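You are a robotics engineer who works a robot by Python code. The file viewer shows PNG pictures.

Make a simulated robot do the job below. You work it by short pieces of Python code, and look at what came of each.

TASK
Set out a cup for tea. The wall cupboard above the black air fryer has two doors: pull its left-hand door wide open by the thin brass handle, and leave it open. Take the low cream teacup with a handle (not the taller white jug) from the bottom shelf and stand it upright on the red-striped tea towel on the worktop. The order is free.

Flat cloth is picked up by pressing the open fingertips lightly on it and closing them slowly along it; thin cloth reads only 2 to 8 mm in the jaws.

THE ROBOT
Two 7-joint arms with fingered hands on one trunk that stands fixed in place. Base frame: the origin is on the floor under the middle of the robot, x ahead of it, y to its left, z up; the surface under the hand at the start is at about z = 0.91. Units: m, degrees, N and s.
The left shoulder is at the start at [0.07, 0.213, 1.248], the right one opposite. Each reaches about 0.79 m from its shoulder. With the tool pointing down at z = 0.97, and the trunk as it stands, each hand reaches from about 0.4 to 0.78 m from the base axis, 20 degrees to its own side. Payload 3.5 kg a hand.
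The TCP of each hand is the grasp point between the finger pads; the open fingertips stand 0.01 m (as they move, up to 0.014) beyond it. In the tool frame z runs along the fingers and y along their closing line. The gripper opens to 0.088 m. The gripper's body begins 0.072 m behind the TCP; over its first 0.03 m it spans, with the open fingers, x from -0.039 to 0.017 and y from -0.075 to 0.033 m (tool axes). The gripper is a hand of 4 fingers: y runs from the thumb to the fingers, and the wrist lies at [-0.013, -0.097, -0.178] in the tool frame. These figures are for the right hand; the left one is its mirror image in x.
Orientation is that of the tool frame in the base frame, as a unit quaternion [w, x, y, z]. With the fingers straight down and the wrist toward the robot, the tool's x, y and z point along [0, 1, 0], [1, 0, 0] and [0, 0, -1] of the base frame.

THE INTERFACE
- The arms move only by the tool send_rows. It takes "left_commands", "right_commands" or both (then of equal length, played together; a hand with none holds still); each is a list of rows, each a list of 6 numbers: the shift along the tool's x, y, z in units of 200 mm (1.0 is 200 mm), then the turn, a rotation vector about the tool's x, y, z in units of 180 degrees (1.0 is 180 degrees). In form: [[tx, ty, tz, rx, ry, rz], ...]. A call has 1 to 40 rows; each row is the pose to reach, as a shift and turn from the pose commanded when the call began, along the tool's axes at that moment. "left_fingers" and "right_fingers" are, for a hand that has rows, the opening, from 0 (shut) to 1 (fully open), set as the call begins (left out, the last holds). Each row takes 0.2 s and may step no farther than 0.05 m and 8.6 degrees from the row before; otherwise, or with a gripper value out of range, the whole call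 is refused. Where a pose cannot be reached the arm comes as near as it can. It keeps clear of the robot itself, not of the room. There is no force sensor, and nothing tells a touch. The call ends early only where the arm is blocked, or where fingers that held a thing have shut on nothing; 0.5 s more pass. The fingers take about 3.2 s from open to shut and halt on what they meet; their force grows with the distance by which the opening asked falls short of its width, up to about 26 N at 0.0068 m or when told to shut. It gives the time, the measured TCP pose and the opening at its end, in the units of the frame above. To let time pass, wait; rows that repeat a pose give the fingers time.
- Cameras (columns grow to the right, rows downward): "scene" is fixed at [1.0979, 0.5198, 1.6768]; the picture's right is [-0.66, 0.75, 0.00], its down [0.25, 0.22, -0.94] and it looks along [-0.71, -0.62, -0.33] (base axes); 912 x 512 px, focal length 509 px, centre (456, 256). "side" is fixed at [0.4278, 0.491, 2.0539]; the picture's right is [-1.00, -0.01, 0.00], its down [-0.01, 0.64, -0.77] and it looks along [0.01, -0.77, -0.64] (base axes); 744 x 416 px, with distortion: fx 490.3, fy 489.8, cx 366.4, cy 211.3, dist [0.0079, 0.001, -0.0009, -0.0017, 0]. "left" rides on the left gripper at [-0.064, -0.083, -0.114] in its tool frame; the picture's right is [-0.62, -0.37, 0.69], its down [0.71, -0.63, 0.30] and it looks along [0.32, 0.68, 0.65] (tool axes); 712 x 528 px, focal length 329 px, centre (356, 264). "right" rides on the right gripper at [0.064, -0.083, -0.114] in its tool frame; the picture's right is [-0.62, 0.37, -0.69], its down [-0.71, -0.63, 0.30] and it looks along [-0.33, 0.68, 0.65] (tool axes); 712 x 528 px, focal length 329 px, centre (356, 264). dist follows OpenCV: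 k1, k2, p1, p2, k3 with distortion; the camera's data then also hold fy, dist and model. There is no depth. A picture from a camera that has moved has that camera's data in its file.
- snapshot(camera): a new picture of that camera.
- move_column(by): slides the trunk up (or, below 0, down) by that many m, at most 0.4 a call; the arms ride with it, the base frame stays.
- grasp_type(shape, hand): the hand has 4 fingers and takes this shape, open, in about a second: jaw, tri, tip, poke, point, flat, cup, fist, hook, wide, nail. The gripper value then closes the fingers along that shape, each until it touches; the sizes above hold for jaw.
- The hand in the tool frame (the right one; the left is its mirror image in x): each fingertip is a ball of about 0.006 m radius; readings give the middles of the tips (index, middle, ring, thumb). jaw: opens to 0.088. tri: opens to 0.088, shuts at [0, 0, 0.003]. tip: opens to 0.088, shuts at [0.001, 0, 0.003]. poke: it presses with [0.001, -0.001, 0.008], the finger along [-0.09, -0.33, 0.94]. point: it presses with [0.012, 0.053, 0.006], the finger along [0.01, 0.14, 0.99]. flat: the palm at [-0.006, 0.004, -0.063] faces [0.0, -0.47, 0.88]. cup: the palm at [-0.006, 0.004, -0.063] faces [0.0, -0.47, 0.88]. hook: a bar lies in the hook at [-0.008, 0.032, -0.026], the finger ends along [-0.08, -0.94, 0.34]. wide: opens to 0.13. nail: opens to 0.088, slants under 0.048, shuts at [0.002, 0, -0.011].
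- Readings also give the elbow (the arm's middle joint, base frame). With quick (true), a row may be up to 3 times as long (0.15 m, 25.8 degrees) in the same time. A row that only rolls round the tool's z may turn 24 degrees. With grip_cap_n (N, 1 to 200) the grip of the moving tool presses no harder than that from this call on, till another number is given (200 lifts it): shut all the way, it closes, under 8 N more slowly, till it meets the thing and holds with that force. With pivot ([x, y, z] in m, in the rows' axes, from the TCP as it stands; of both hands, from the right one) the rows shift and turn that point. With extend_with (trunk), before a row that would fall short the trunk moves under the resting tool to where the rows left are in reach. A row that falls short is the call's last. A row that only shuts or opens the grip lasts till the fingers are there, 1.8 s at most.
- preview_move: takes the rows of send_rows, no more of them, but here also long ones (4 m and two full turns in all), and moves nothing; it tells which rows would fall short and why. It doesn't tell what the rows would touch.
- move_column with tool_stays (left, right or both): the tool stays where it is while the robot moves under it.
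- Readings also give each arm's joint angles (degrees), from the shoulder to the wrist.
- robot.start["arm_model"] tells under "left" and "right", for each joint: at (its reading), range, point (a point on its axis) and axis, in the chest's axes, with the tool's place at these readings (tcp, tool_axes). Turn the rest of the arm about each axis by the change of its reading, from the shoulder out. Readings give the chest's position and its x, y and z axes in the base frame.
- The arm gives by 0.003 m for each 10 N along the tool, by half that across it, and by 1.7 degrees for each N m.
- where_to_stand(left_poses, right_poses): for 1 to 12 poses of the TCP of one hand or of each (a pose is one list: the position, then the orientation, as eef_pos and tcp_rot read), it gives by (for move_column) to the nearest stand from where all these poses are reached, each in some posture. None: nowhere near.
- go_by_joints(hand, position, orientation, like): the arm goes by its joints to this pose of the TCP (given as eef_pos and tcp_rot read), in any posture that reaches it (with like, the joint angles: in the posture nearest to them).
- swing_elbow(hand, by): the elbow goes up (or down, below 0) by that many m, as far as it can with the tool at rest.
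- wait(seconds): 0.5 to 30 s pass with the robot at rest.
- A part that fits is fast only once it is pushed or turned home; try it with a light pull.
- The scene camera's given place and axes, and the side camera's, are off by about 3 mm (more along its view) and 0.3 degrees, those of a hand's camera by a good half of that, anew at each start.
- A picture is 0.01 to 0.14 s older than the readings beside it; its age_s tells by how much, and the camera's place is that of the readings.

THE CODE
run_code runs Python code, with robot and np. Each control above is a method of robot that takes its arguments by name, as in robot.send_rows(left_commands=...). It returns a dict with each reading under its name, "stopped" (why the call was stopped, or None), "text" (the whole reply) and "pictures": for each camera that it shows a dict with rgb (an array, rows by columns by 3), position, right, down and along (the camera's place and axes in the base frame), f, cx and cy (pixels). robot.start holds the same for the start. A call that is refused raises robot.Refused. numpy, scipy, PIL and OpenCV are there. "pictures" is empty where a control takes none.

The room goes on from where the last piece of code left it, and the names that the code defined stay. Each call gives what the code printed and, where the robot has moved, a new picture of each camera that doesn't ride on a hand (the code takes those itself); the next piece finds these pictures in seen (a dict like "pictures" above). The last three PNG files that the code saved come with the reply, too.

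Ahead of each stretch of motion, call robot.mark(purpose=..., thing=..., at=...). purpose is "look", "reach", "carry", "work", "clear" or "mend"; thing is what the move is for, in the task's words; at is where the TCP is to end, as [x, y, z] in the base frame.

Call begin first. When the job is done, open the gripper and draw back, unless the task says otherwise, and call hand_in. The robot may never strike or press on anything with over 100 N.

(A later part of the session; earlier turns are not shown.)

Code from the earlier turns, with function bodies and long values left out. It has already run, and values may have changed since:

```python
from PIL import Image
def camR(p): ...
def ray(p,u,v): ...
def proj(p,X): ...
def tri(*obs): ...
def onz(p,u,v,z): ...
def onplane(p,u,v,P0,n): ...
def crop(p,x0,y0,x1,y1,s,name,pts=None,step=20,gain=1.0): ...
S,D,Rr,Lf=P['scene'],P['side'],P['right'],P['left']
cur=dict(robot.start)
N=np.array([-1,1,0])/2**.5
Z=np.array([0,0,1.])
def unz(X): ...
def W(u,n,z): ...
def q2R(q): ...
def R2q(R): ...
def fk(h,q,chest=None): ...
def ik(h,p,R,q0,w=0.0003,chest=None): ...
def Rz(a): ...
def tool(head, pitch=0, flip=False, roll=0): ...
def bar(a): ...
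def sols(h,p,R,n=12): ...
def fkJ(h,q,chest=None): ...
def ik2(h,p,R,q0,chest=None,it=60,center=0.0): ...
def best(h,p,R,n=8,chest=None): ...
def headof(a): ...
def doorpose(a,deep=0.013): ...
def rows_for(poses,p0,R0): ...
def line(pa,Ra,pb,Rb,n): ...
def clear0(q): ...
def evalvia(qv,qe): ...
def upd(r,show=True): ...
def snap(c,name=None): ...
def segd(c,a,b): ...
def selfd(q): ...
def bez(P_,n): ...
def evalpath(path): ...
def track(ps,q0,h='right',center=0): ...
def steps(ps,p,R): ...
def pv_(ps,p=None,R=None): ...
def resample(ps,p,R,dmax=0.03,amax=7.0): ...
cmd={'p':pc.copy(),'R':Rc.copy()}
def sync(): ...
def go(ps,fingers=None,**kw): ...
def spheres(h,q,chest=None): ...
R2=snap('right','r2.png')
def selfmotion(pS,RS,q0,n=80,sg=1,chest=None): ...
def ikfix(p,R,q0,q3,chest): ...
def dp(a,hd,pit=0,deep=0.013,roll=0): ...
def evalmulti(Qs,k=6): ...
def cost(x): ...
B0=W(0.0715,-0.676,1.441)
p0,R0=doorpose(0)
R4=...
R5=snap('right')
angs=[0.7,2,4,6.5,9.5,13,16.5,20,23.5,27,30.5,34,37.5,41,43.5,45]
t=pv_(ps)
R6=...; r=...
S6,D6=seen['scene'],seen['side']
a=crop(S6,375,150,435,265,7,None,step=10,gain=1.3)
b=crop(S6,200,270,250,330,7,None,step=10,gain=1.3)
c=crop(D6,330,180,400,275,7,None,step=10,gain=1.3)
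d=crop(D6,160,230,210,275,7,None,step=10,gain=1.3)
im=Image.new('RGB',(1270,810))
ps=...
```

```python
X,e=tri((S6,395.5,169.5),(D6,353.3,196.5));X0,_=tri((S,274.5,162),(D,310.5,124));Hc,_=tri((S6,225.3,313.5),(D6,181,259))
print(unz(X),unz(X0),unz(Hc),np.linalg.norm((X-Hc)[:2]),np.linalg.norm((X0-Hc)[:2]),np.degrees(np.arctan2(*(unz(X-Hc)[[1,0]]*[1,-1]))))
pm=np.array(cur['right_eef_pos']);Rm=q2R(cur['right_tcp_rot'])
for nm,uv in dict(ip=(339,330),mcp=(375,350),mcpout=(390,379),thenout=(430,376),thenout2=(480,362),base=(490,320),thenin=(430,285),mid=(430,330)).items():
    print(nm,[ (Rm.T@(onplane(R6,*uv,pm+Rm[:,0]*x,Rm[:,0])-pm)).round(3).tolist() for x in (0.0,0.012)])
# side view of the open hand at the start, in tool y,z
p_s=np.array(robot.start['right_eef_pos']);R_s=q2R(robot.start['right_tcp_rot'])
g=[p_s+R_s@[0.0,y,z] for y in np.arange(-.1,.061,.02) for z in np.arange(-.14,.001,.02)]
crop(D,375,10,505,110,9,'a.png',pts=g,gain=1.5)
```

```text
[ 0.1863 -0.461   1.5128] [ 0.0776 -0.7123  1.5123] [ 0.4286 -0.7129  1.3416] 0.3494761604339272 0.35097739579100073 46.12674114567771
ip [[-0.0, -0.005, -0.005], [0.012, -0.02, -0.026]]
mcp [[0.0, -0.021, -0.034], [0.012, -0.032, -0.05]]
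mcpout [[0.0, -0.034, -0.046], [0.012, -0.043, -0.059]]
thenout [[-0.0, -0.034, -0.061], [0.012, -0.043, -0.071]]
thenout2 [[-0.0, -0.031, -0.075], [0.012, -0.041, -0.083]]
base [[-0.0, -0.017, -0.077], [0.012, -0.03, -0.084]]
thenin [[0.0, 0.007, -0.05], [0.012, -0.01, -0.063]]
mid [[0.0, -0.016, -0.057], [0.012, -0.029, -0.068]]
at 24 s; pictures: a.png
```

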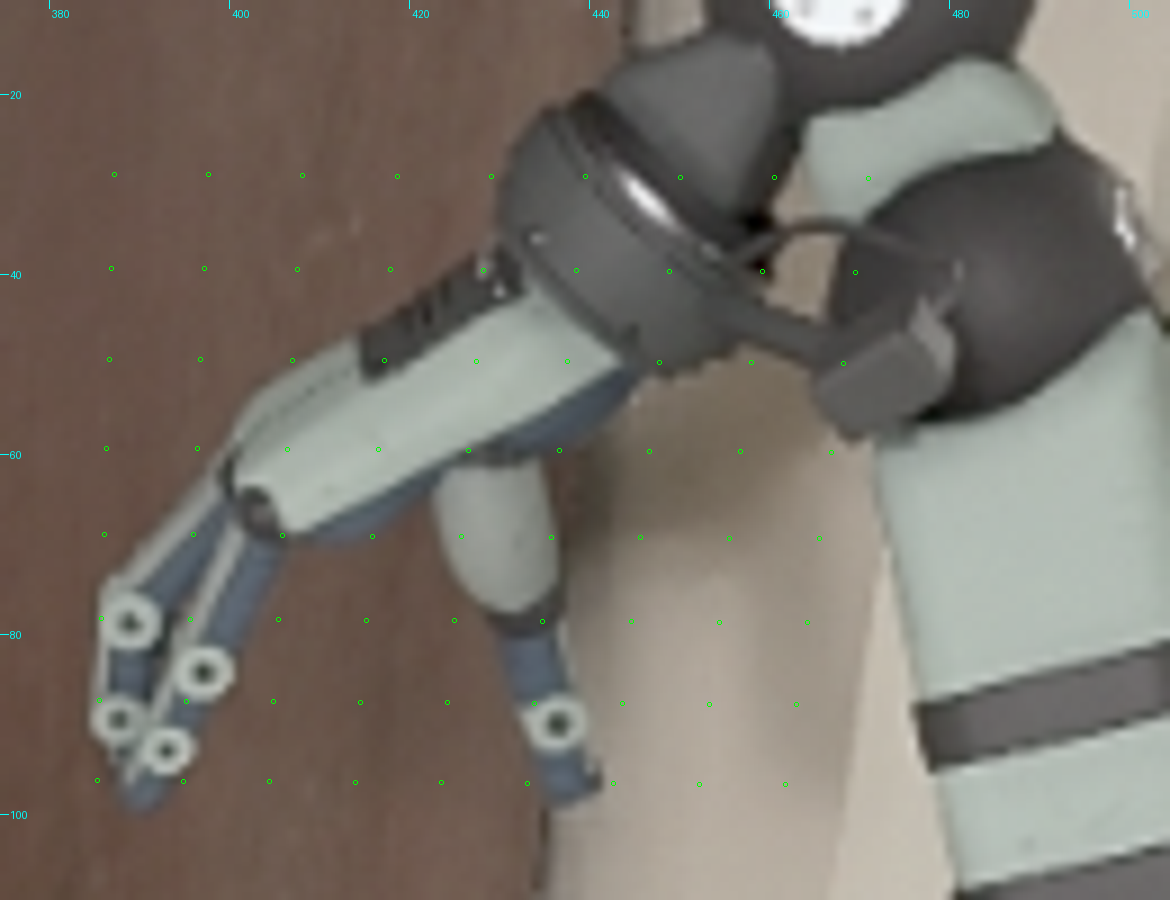

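```python
H=W(0.425,-0.7175,0)
def dp2(a,phi,pit=0):
    R=tool(-45-a+phi,pit,True);return bar(a)+0.014*R[:,2]+0.009*R[:,0]-0.002*R[:,1],R
print(dp2(45.5,74)[0]-cmd['p'])
for phe in (86,90):
  for pit in (0,8,-8):
    angs=np.arange(48,96.1,2)
    ps=[dp2(a,np.interp(a,[45.5,65,80],[74,min(86,phe),phe]),np.interp(a,[60,85],[0,pit])) for a in angs]
    tr=track(ps,cur['right_joint angles'])
    print(phe,pit,pv_(ps)[:150],tr[21][0].round(0))
print(list(enumerate(angs,1))[15:])
```

```text
[-0.0024 -0.0004  0.    ]
86 0 right hand would fall short: row 20, 21, 22, 23, 24, 25 (row 20: the arm would meet the robot's body; short by 0.01 m and 2.0 degrees; no clear postur [ 132.  -23.   89.   44.   81.   48. -111.]
86 8 right hand would fall short: row 20, 21, 22, 23, 24, 25 (row 20: the arm would meet the robot's body; short by 0.011 m and 2.0 degrees; another postur [ 134.  -23.   79.   51.   80.   46. -106.]
86 -8 right hand would fall short: row 20, 21, 22, 23, 24, 25 (row 20: the arm would meet the robot's body; short by 0.009 m and 2.0 degrees; no clear postu [ 127.  -23.  109.   36.   81.   61. -122.]
90 0 right hand would fall short: row 21, 22, 23, 24, 25 (row 21: the arm would meet the robot's body; short by 0.009 m and 2.0 degrees; another posture of [144. -22.  67.  57.  74.  25. -96.]
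90 8 right hand would fall short: row 21, 22, 23, 24, 25 (row 21: the arm would meet the robot's body; short by 0.011 m and 2.0 degrees; another posture of [143. -22.  66.  61.  74.  32. -96.]
90 -8 right hand would fall short: row 21, 22, 23, 24, 25 (row 21: the arm would meet the robot's body; short by 0.007 m and 1.0 degrees; another posture of [144. -23.  68.  51.  73.  17. -96.]
[(16, np.float64(78.0)), (17, np.float64(80.0)), (18, np.float64(82.0)), (19, np.float64(84.0)), (20, np.float64(86.0)), (21, np.float64(88.0)), (22, np.float64(90.0)), (23, np.float64(92.0)), (24, np.float64(94.0)), (25, np.float64(96.0))]
at 24 s; pictures: scene, side
```

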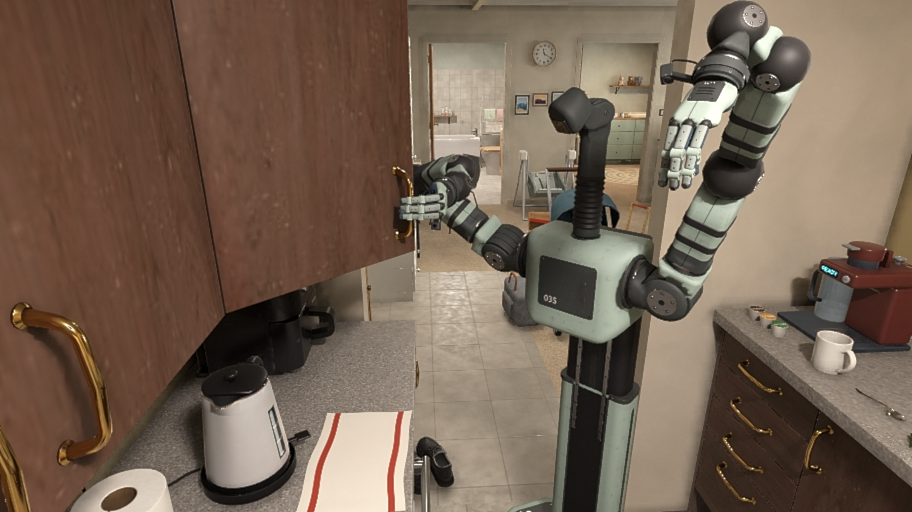

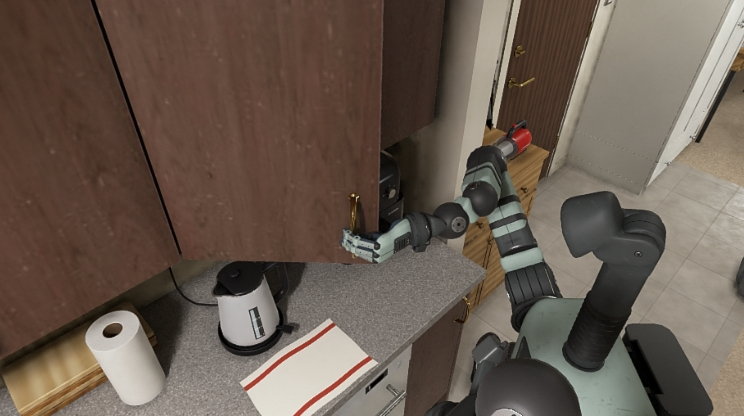

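```python
for a,phi in ((80,90),(86,90),(88,90),(90,91),(93,92)):
    p,R=dp2(a,phi)
    print(a,phi)
    sm=selfmotion(p,R,[150,-15,55,70,65,20,-85],n=50)
    for x in sm[::7]: print('   ',x[:7].round(0),x[7:].round(3))
```

```text
80 90
    [157.  -5.  65.  92.  66.  24. -82.] [ 0.199 -0.158  1.511]
    [145.  -1.  81.  90.  79.  35. -91.] [ 0.248 -0.179  1.485]
    [132.  -0.  97.  86.  90.  48. -98.] [ 0.29  -0.184  1.448]
    [ 121.   -3.  114.   82.  102.   62. -103.] [ 0.32  -0.172  1.407]
    [ 112.   -9.  129.   77.  115.   76. -103.] [ 0.335 -0.146  1.37 ]
    [108. -16. 139.  70. 133.  87. -93.] [ 0.332 -0.115  1.355]
    [109. -20. 140.  62. 151.  92. -75.] [ 0.322 -0.093  1.356]
    [110. -23. 137.  57. 168.  95. -54.] [ 0.314 -0.078  1.356]
86 90
    [153. -17.  62.  74.  69.  20. -86.] [ 0.213 -0.104  1.486]
    [142. -12.  78.  71.  79.  34. -95.] [ 0.252 -0.123  1.466]
    [ 131.  -10.   94.   67.   86.   50. -104.] [ 0.286 -0.131  1.438]
    [ 121.  -11.  111.   65.   92.   67. -113.] [ 0.312 -0.13   1.403]
    [ 111.  -13.  128.   64.   93.   83. -124.] [ 0.329 -0.122  1.367]
    [ 103.  -14.  137.   69.   83.   94. -142.] [ 0.343 -0.122  1.332]
    [  99.  -11.  137.   76.   65.   96. -161.] [ 0.352 -0.135  1.311]
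    [  96.   -9.  133.   81.   44.   96. -178.] [ 0.358 -0.147  1.298]
88 90
    [151. -21.  61.  67.  69.  18. -88.] [ 0.217 -0.085  1.473]
    [141. -16.  77.  63.  78.  34. -98.] [ 0.253 -0.103  1.457]
    [ 131.  -14.   93.   60.   84.   50. -107.] [ 0.283 -0.113  1.432]
    [ 122.  -14.  110.   59.   87.   67. -118.] [ 0.307 -0.116  1.402]
    [ 112.  -14.  125.   60.   84.   83. -131.] [ 0.327 -0.117  1.368]
    [ 105.  -13.  132.   67.   70.   92. -150.] [ 0.342 -0.124  1.337]
    [ 100.  -11.  131.   73.   51.   94. -169.] [ 0.351 -0.135  1.317]
    [  98.   -9.  127.   77.   30.   95. -186.] [ 0.356 -0.145  1.305]
90 91
    [149. -24.  59.  60.  69.  17. -90.] [ 0.222 -0.071  1.462]
    [ 140.  -19.   75.   57.   76.   33. -101.] [ 0.253 -0.088  1.448]
    [ 131.  -17.   92.   54.   80.   50. -111.] [ 0.28  -0.099  1.427]
    [ 122.  -16.  108.   54.   81.   67. -123.] [ 0.304 -0.107  1.401]
    [ 113.  -15.  122.   57.   75.   82. -138.] [ 0.325 -0.113  1.37 ]
    [ 106.  -13.  127.   64.   60.   89. -157.] [ 0.34  -0.123  1.341]
    [ 102.  -11.  126.   70.   41.   92. -175.] [ 0.349 -0.133  1.321]
    [  99.   -9.  123.   74.   20.   93. -193.] [ 0.354 -0.14   1.31 ]
93 92
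    [144. -30.  56.  48.  68.  14. -95.] [ 0.229 -0.046  1.437]
    [ 137.  -26.   72.   44.   73.   30. -106.] [ 0.252 -0.06   1.429]
    [ 130.  -22.   89.   43.   74.   48. -117.] [ 0.273 -0.073  1.417]
    [ 123.  -20.  105.   45.   72.   65. -130.] [ 0.295 -0.087  1.399]
    [ 115.  -17.  117.   51.   63.   79. -146.] [ 0.318 -0.101  1.373]
    [ 108.  -15.  122.   58.   48.   86. -164.] [ 0.334 -0.113  1.347]
    [ 104.  -13.  121.   63.   28.   89. -183.] [ 0.344 -0.121  1.328]
    [ 101.  -13.  118.   66.    7.   90. -201.] [ 0.348 -0.123  1.316]
at 24 s; pictures: none, as the robot has not moved
```

```python
angs=[46.7,49,52,55.5,59,62.5,66,69.5,73,76,79,81.5,83,84]
ps=[dp2(a,np.interp(a,[45.5,65,80],[74,86,90])) for a in angs];t=pv_(ps);print(t)
if t.startswith('every'):
    robot.mark(purpose='work',thing="left-hand cupboard door",at=dp2(90,92)[0].tolist())
    r=go(ps);print(r['right_fingertips'],r['right_elbow'])
    R7=snap('right','r7.png');D7=snap('side');S7=snap('scene')
    u,v=proj(D7,bar(84))[0].astype(int);crop(D7,u-70,max(0,v-90),u+130,min(416,v+60),6,'a.png',gain=1.3)
```

```text
every row is in reach
stopped None | t 26.9 | R [0.5724, 0.0345, 1.4318] [ 0.4291 -0.3804  1.4318] [0.666, 0.237, 0.664, -0.241] w 0.0001 q [148.0, -10.3, 71.8, 78.7, 74.8, 28.8, -89.3] chest [0.0052, -0.0005, 1.248]
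err [ 0.0035 -0.003  -0.0002] [-0.36 -0.04 -0.54]
[[0.0051, 0.0026, 0.0044], [-0.0094, -0.0063, -0.0003], [-0.0239, -0.0024, -0.0005], [0.0005, -0.0011, 0.001]] [0.2303, -0.1355, 1.4823]
at 27 s; pictures: scene, side, r7.png, a.png
```

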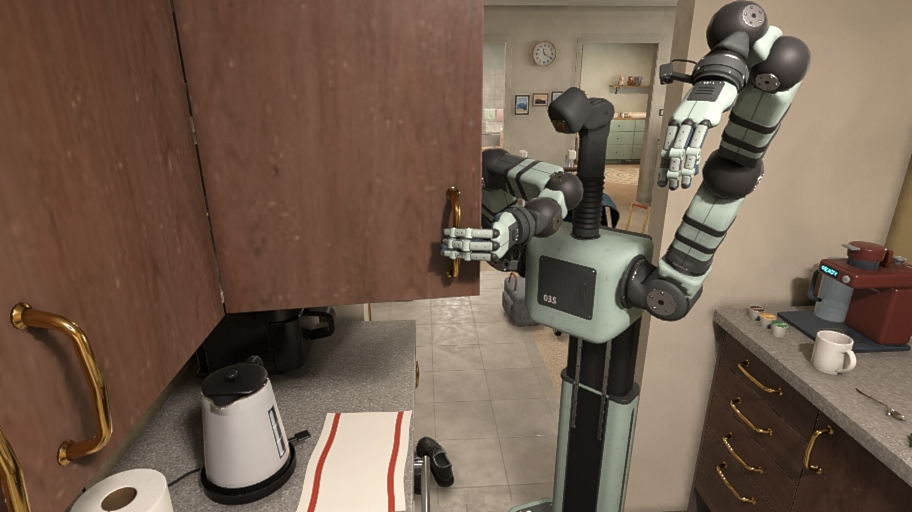

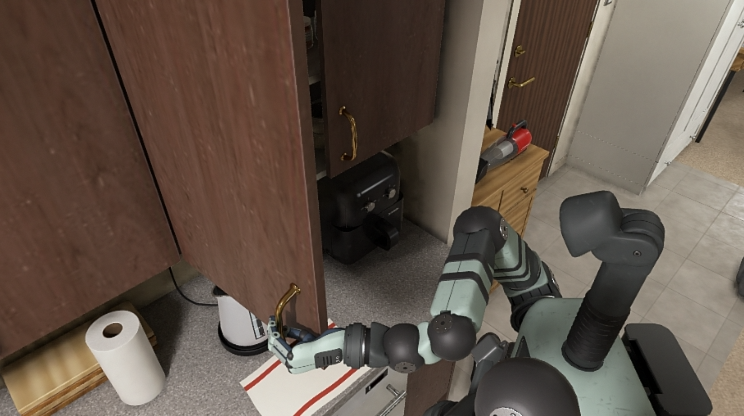

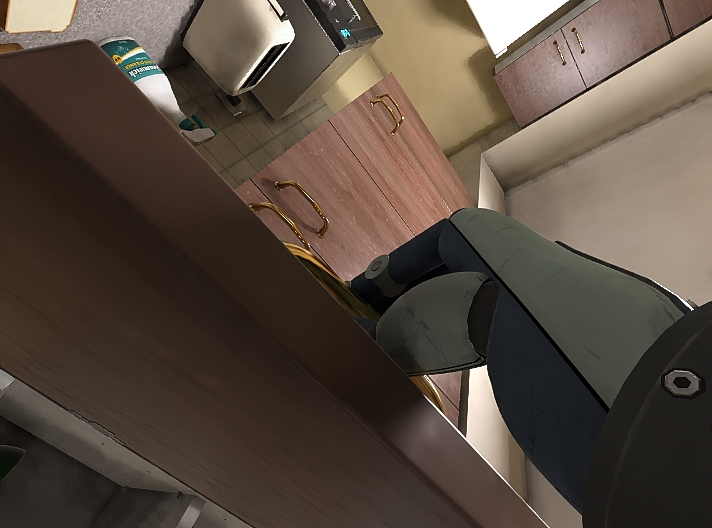

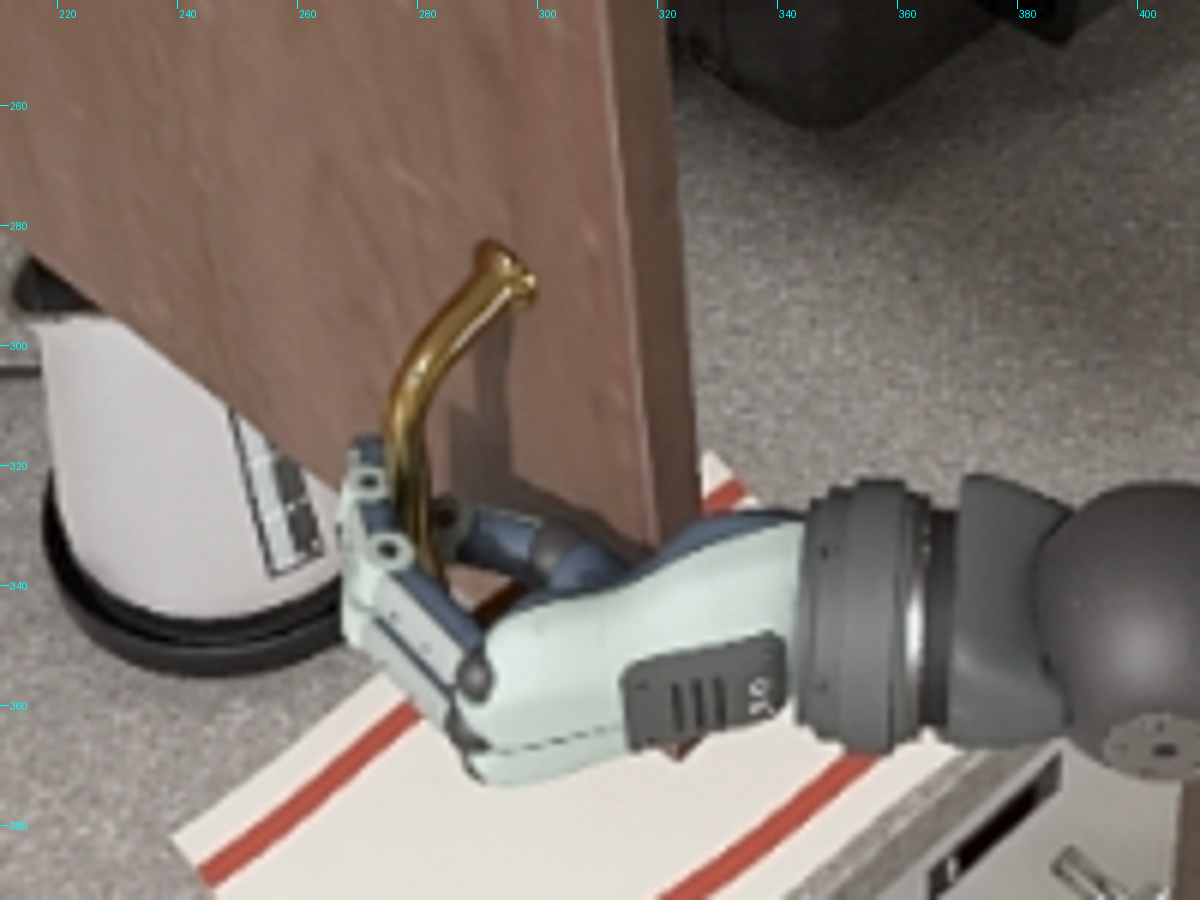

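```python
X,e=tri((S7,452.5,191.5),(D7,294.5,288));print(unz(X),e,np.linalg.norm((X-Hc)[:2]),np.degrees(np.arctan2(*(unz(X-Hc)[[1,0]]*[1,-1]))))
pm=np.array(cur['right_eef_pos']);Rm=q2R(cur['right_tcp_rot'])
Xc,e=tri((S7,479,295),(D7,323.5,369));print('corner',unz(Xc),e,Rm.T@(Xc-pm))
def release(a,phi):
    p,R=dp2(a,phi);hd=-45-a+phi;d=-R[:,2];out=[]
    for s,dh in ((0.01,0),(0.025,2),(0.042,8),(0.058,15),(0.072,22),(0.085,29)):
        out.append((p+d*s,tool(hd+dh,0,True)))
    return out
for ae,phe in ((88,90),(88,93),(90,93),(90,95),(92,95)):
    angs=np.linspace(84,ae,7)[1:]
    ps=[dp2(a,np.interp(a,[84,87],[90,phe])) for a in angs]+release(ae,phe)
    tr=track(ps,cur['right_joint angles'])
    print(ae,phe,pv_(ps)[:170],[round(t[0][1]) for t in tr])
```

```text
[ 0.3935 -0.3653  1.5137] [0.0007, 0.0007] 0.34938084952402904 84.23763513888319
corner [ 0.3864 -0.3232  1.3412] [0.0009, 0.0009] [ 0.0904 -0.0367 -0.0614]
88 90 right hand would fall short: row 5, 6, 7, 8 (row 5: the arm would meet the robot's body; short by 0.004 m and 1.0 degrees; another posture of the arm reaches the last pos [-11, -13, -14, -15, -17, -18, -19, -19, -15, -10, -4, 1]
88 93 every row is in reach [-11, -11, -12, -13, -14, -15, -16, -16, -11, -6, -1, 4]
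90 93 right hand would fall short: row 5 (row 5: the arm would meet the robot's body; short by 0.006 m and 1.0 degrees; another posture of the arm reaches the last pose; with e [-11, -12, -13, -15, -17, -19, -20, -20, -15, -10, -5, 0]
90 95 right hand would fall short: row 6 (row 6: the arm would meet the robot's body; short by 0.006 m and 1.0 degrees; another posture of the arm reaches the last pose; with e [-10, -11, -11, -13, -15, -17, -18, -17, -13, -8, -3, 2]
92 95 every row is in reach [-10, -11, -13, -16, -18, -21, -22, -22, -17, -12, -7, -2]
at 27 s; pictures: scene, side
```

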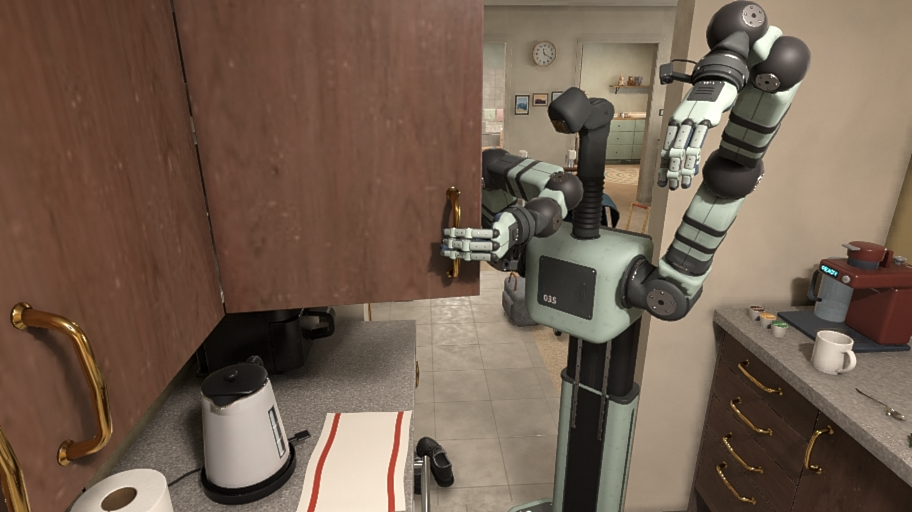

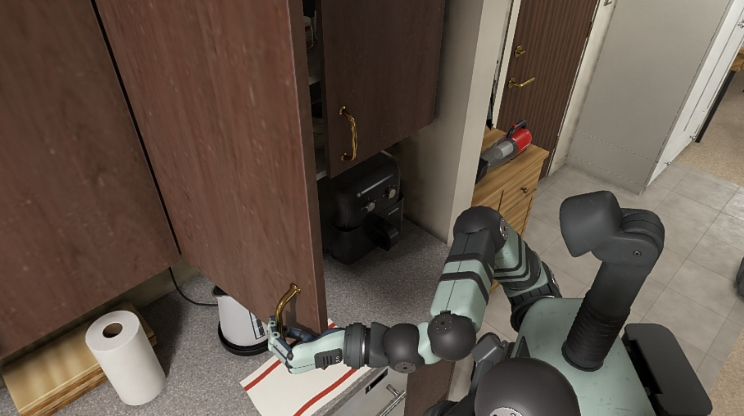

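```python
robot.mark(purpose='work',thing="left-hand cupboard door",at=dp2(90,92)[0].tolist())
r=upd(robot.swing_elbow(hand='right',by=-0.04));print(r['right_elbow'])
B0=W(0.073,-0.676,1.441)
for ae,phe in ((89,92),(90,92),(90,93),(90,94)):
    angs=np.linspace(84,ae,7)[1:]
    ps=[dp2(a,np.interp(a,[84,87],[90,phe])) for a in angs]+release(ae,phe)
    tr=track(ps,cur['right_joint angles'])
    print(ae,phe,pv_(ps,cmd['p'],cmd['R'])[:170],[round(t[0][1]) for t in tr])
print(cmd['p'])
```

```text
stopped None | t 27.9 | R [0.5725, 0.0346, 1.4319] [ 0.4293 -0.3804  1.4319] [0.666, 0.237, 0.665, -0.239] w 0.0001 q [137.4, -7.5, 87.0, 75.5, 83.8, 42.2, -97.5] chest [0.0053, -0.0005, 1.2475]
[0.2698, -0.1454, 1.4609]
89 92 right hand would fall short: row 7 (row 7: the arm would meet the robot's body; short by 0.01 m and 0.0 degrees; another posture of the arm reaches the last pose; with ex [-8, -9, -10, -11, -13, -15, -16, -16, -12, -7, -2, 3]
90 92 right hand would fall short: row 6 (row 6: the arm would meet the robot's body; short by 0.006 m and 1.0 degrees; another posture of the arm reaches the last pose; with e [-8, -10, -11, -13, -15, -17, -18, -18, -14, -9, -4, 1]
90 93 right hand would fall short: row 6 (row 6: the arm would meet the robot's body; short by 0.005 m and 1.0 degrees; another posture of the arm reaches the last pose; with e [-8, -9, -10, -12, -14, -16, -17, -17, -12, -7, -2, 2]
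90 94 right hand would fall short: row 7 (row 7: the arm would meet the robot's body; short by 0.008 m and 0.0 degrees; another posture of the arm reaches the last pose; with e [-8, -8, -9, -11, -13, -15, -16, -15, -11, -6, -1, 4]
[0.5689 0.0375 1.432 ]
at 28 s; pictures: scene, side
```

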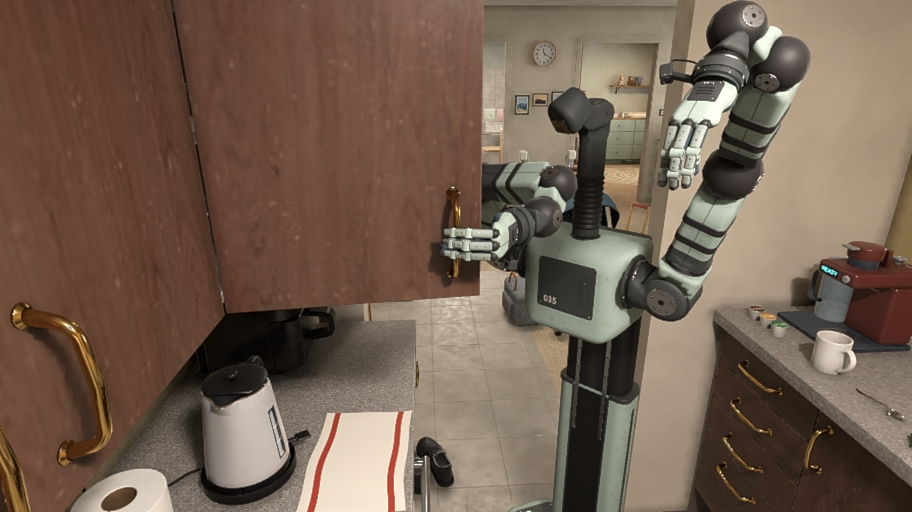

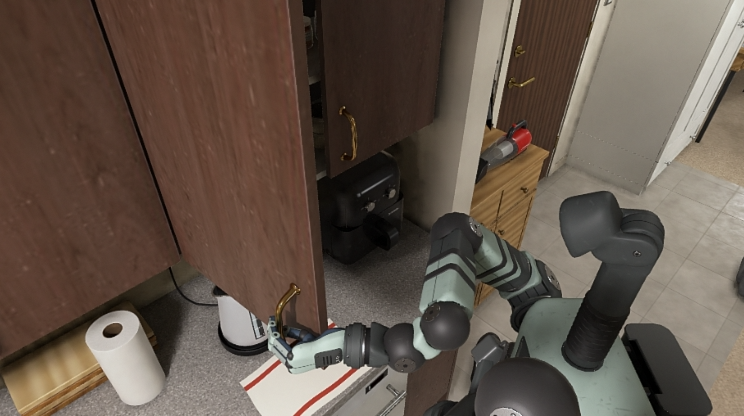

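```python
B0=W(0.074,-0.676,1.441)
for ae in (90,89.5,89):
    ps=[dp2(a,np.interp(a,[84,88],[90,93])) for a in np.linspace(84,ae,7)[1:]]
    t=pv_(ps,cmd['p'],cmd['R']);print(ae,t)
    if t.startswith('every'):
        r=go(ps);print(r['right_fingertips'],r['right_elbow']);break
D8=snap('side');S8=snap('scene')
u,v=proj(D8,bar(ae))[0].astype(int);crop(D8,u-70,max(0,v-90),u+130,min(416,v+60),6,'a.png',gain=1.3)
u,v=proj(S8,bar(ae))[0].astype(int);crop(S8,u-70,max(0,v-70),u+100,v+80,6,'b.png',gain=1.3)
```

```text
90 right hand would fall short: row 6 (row 6: the arm would meet the robot's body; short by 0.006 m and 1.0 degrees; another posture of the arm reaches the last pose; with extend_with the robot looks for a place from which the rows are in reach)
89.5 every row is in reach
stopped None | t 29.6 | R [0.5967, 0.0563, 1.4315] [ 0.4617 -0.3821  1.4315] [0.661, 0.253, 0.66, -0.253] w 0.0001 q [136.0, -14.7, 83.3, 61.0, 77.4, 40.8, -104.6] chest [0.0047, 0.0005, 1.2485]
err [ 0.0009 -0.0017 -0.0005] [-0.03 -0.08 -0.42]
[[0.0052, 0.0025, 0.0029], [-0.0083, -0.006, -0.0004], [-0.0229, -0.0031, -0.0008], [-0.0006, -0.0026, 0.0018]] [0.2682, -0.1088, 1.4453]
at 30 s; pictures: scene, side, a.png, b.png
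```

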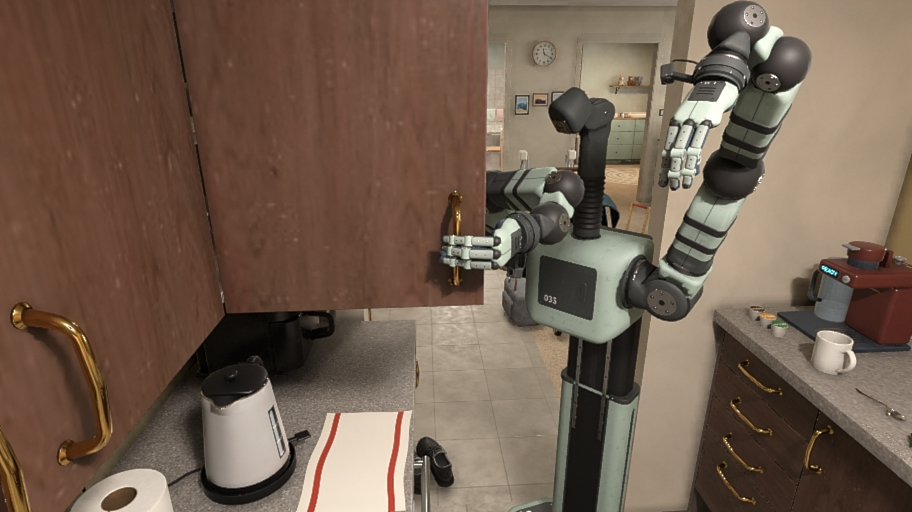

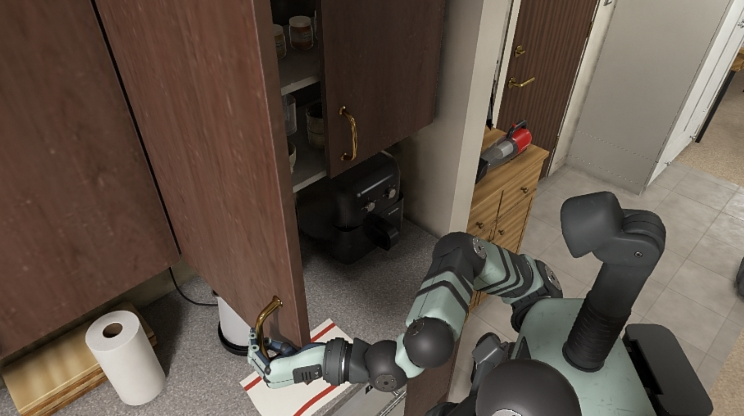

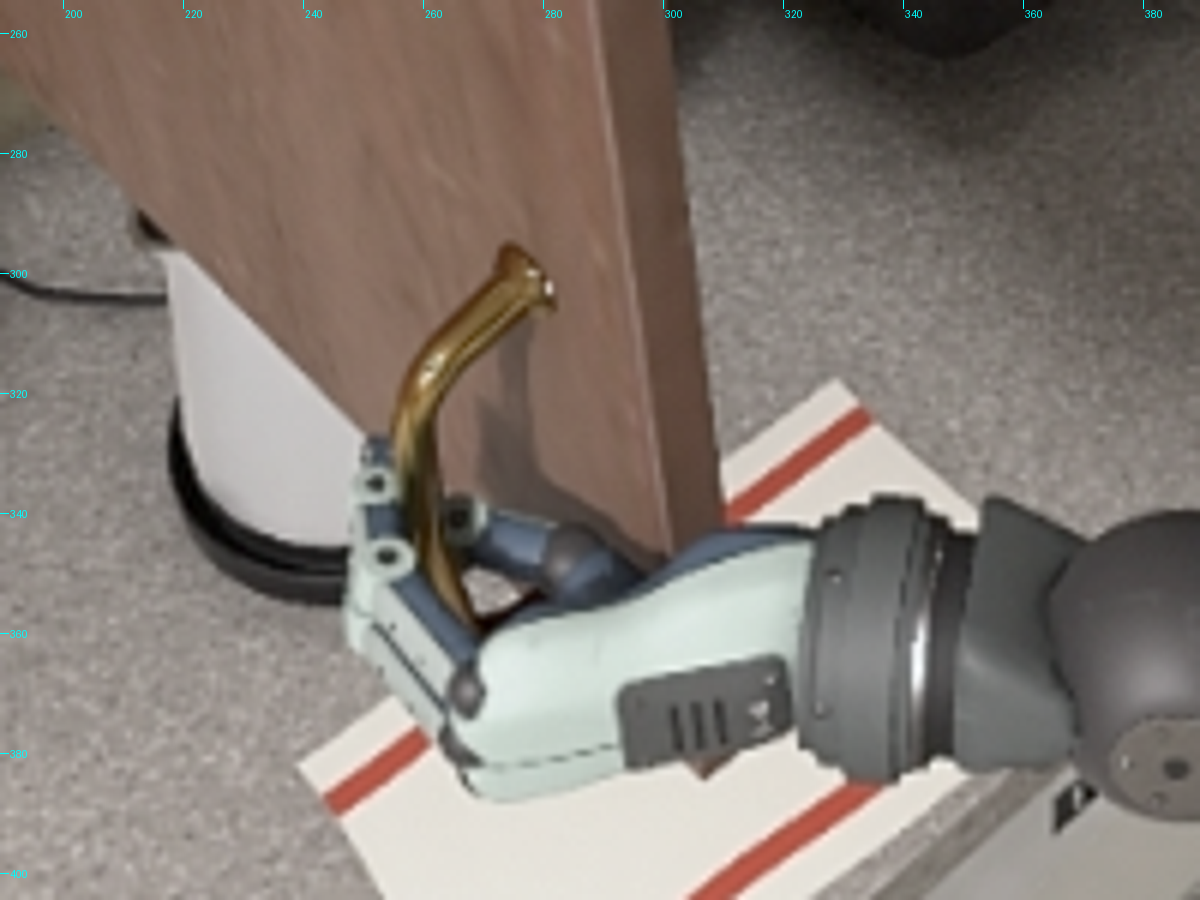

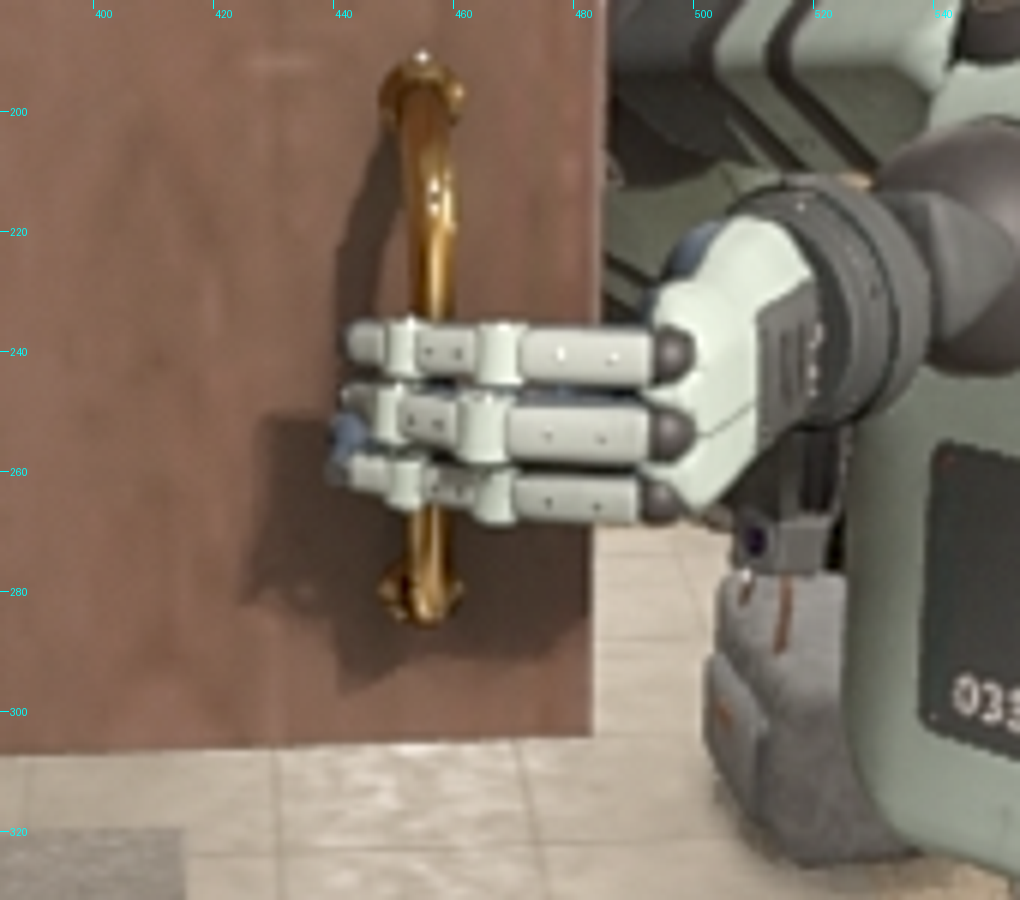

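```python
def doorang(Sx,uv,Dx,uv2):
    X,e=tri((Sx,*uv),(Dx,*uv2));return np.degrees(np.arctan2(*(unz(X-Hc)[[1,0]]*[1,-1]))),e
print(doorang(S8,(454.8,198),D8,(277.5,300.5)))
def avg(c,n=4):
    ps=[snap(c) for _ in range(n)];p=dict(ps[0]);p['rgb']=np.mean([x['rgb'] for x in ps],0).round().astype(np.uint8);return p
D8=avg('side');crop(D8,260,0,370,210,5,'a.png',gain=2.0,step=10)
R8=avg('right');crop(R8,0,0,712,528,2,'b.png',gain=1.8,step=50)
for uv in [(295,186),(326,170),(282,89),(320,74)]: print(uv,unz(onplane(D8,*uv,W(0,-0.734,0),N)))
```

```text
(np.float64(89.29861693248166), [0.0002, 0.0002])
(295, 186) [ 0.122  -0.734   1.3553]
(326, 170) [ 0.0257 -0.734   1.3539]
(282, 89) [ 0.1257 -0.734   1.6036]
(320, 74) [ 0.0249 -0.734   1.6039]
at 30 s; pictures: a.png, b.png
```

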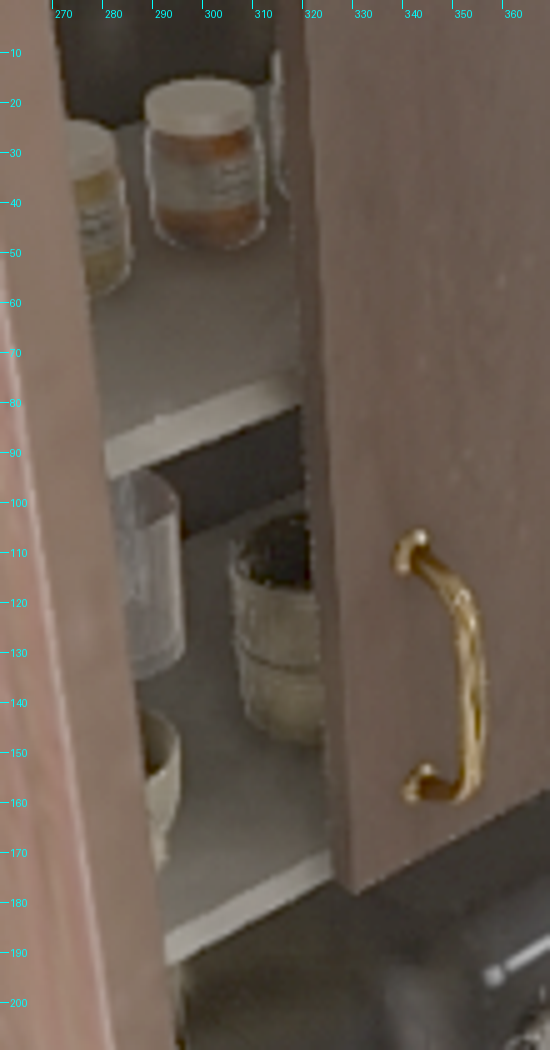

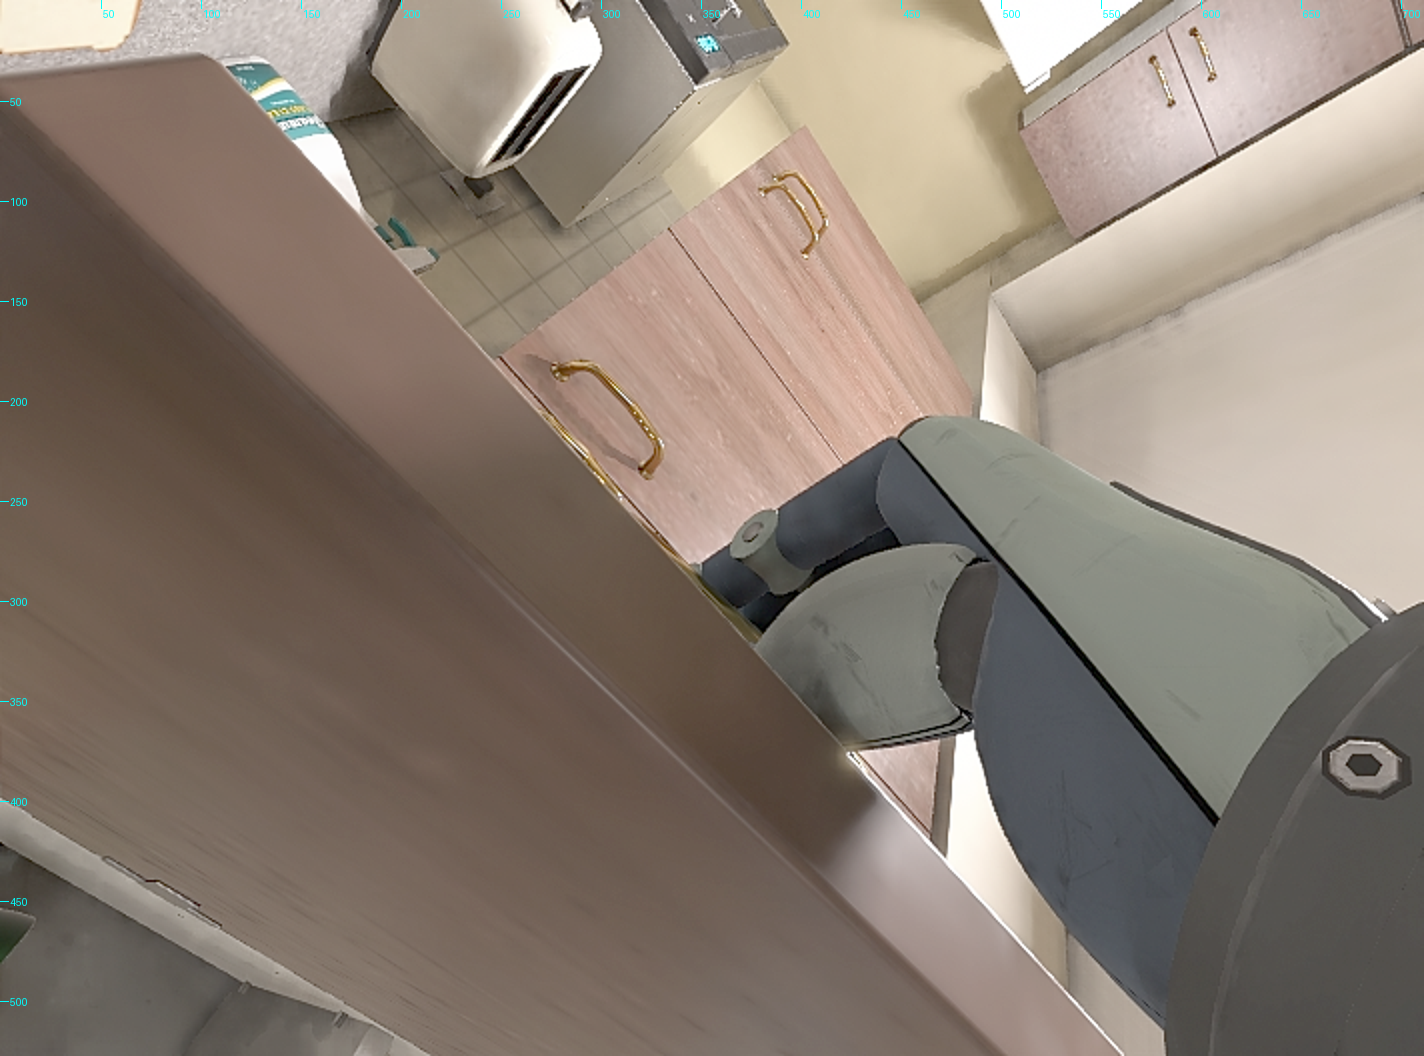

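```python
print('cream base',unz(onz(D8,292,170,1.356)),'rim',unz(onz(D8,295,150,1.415)),'glass',unz(onz(D8,285,128,1.356)),'pot',unz(onz(D8,323,140,1.356)))
def bestout(p,R,chest=None):
    bm=None
    for q0 in ([140,50,80,90,50,10,60],[160,20,20,80,60,-20,100],[100,50,100,70,40,30,30],[110,30,30,90,30,30,90]):
        q,e,m=ik2('right',p,R,q0,chest,center=1)
        if e<1e-3 and q[2]>-10 and (bm is None or m>bm[0]): bm=(m,q)
    return bm
for pos in [(0.13,-0.80,1.39),(0.15,-0.66,1.42),(0.2,-0.56,1.42),(0.26,-0.555,1.2),(0.26,-0.555,0.96)]:
    print(pos)
    for pit in (0,-20,-40):
        s=''
        for hd in (-30,-15,0,15,30,45):
            b=bestout(W(*pos),tool(hd,pit));s+=f' {hd}:'+('--' if b is None else f'{b[0]:.0f}(q3 {b[1][2]:.0f},q7 {b[1][6]:.0f})')
        print('  ',pit,s)
```

```text
cream base [ 0.0873 -0.7901  1.356 ] rim [ 0.0789 -0.78    1.415 ] glass [-0.0233 -0.9637  1.356 ] pot [-0.0577 -0.8425  1.356 ]
(0.13, -0.8, 1.39)
   0  -30:21(q3 107,q7 23) -15:32(q3 99,q7 28) 0:48(q3 90,q7 17) 15:56(q3 91,q7 8) 30:55(q3 92,q7 2) 45:55(q3 92,q7 -2)
   -20  -30:21(q3 -5,q7 83) -15:24(q3 16,q7 71) 0:23(q3 57,q7 35) 15:32(q3 66,q7 15) 30:34(q3 89,q7 -7) 45:37(q3 83,q7 -18)
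   -40  -30:17(q3 130,q7 -29) -15:29(q3 -5,q7 57) 0:23(q3 12,q7 42) 15:24(q3 44,q7 11) 30:27(q3 47,q7 -4) 45:30(q3 37,q7 -10)
(0.15, -0.66, 1.42)
   0  -30:9(q3 3,q7 121) -15:8(q3 11,q7 118) 0:7(q3 33,q7 95) 15:21(q3 69,q7 50) 30:33(q3 99,q7 23) 45:40(q3 100,q7 12)
   -20  -30:12(q3 3,q7 96) -15:6(q3 17,q7 90) 0:4(q3 35,q7 72) 15:11(q3 58,q7 47) 30:18(q3 75,q7 23) 45:26(q3 78,q7 7)
   -40  -30:-- -15:9(q3 8,q7 68) 0:5(q3 25,q7 54) 15:7(q3 43,q7 35) 30:11(q3 57,q7 15) 45:15(q3 64,q7 -3)
(0.2, -0.56, 1.42)
   0  -30:-- -15:4(q3 23,q7 127) 0:0(q3 30,q7 122) 15:2(q3 42,q7 101) 30:18(q3 74,q7 60) 45:22(q3 101,q7 31)
   -20  -30:0(q3 13,q7 99) -15:1(q3 24,q7 101) 0:0(q3 39,q7 91) 15:1(q3 47,q7 76) 30:10(q3 67,q7 52) 45:19(q3 80,q7 29)
   -40  -30:-- -15:4(q3 17,q7 74) 0:0(q3 32,q7 67) 15:0(q3 43,q7 55) 30:4(q3 55,q7 39) 45:11(q3 67,q7 20)
(0.26, -0.555, 1.2)
   0  -30:-- -15:-- 0:0(q3 87,q7 16) 15:18(q3 89,q7 33) 30:16(q3 24,q7 98) 45:20(q3 7,q7 3)
   -20  -30:-- -15:1(q3 24,q7 135) 0:12(q3 27,q7 134) 15:20(q3 26,q7 122) 30:17(q3 61,q7 67) 45:18(q3 88,q7 13)
   -40  -30:0(q3 19,q7 106) -15:9(q3 27,q7 109) 0:19(q3 30,q7 105) 15:21(q3 34,q7 92) 30:24(q3 44,q7 66) 45:25(q3 60,q7 32)
(0.26, -0.555, 0.96)
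   0  -30:-- -15:-- 0:6(q3 50,q7 47) 15:14(q3 35,q7 70) 30:20(q3 7,q7 86) 45:24(q3 78,q7 -30)
   -20  -30:-- -15:1(q3 90,q7 22) 0:11(q3 85,q7 35) 15:25(q3 51,q7 34) 30:36(q3 17,q7 7) 45:39(q3 68,q7 -31)
   -40  -30:0(q3 15,q7 123) -15:6(q3 22,q7 127) 0:13(q3 24,q7 124) 15:26(q3 117,q7 9) 30:34(q3 30,q7 70) 45:33(q3 10,q7 31)
at 30 s; pictures: none, as the robot has not moved
```

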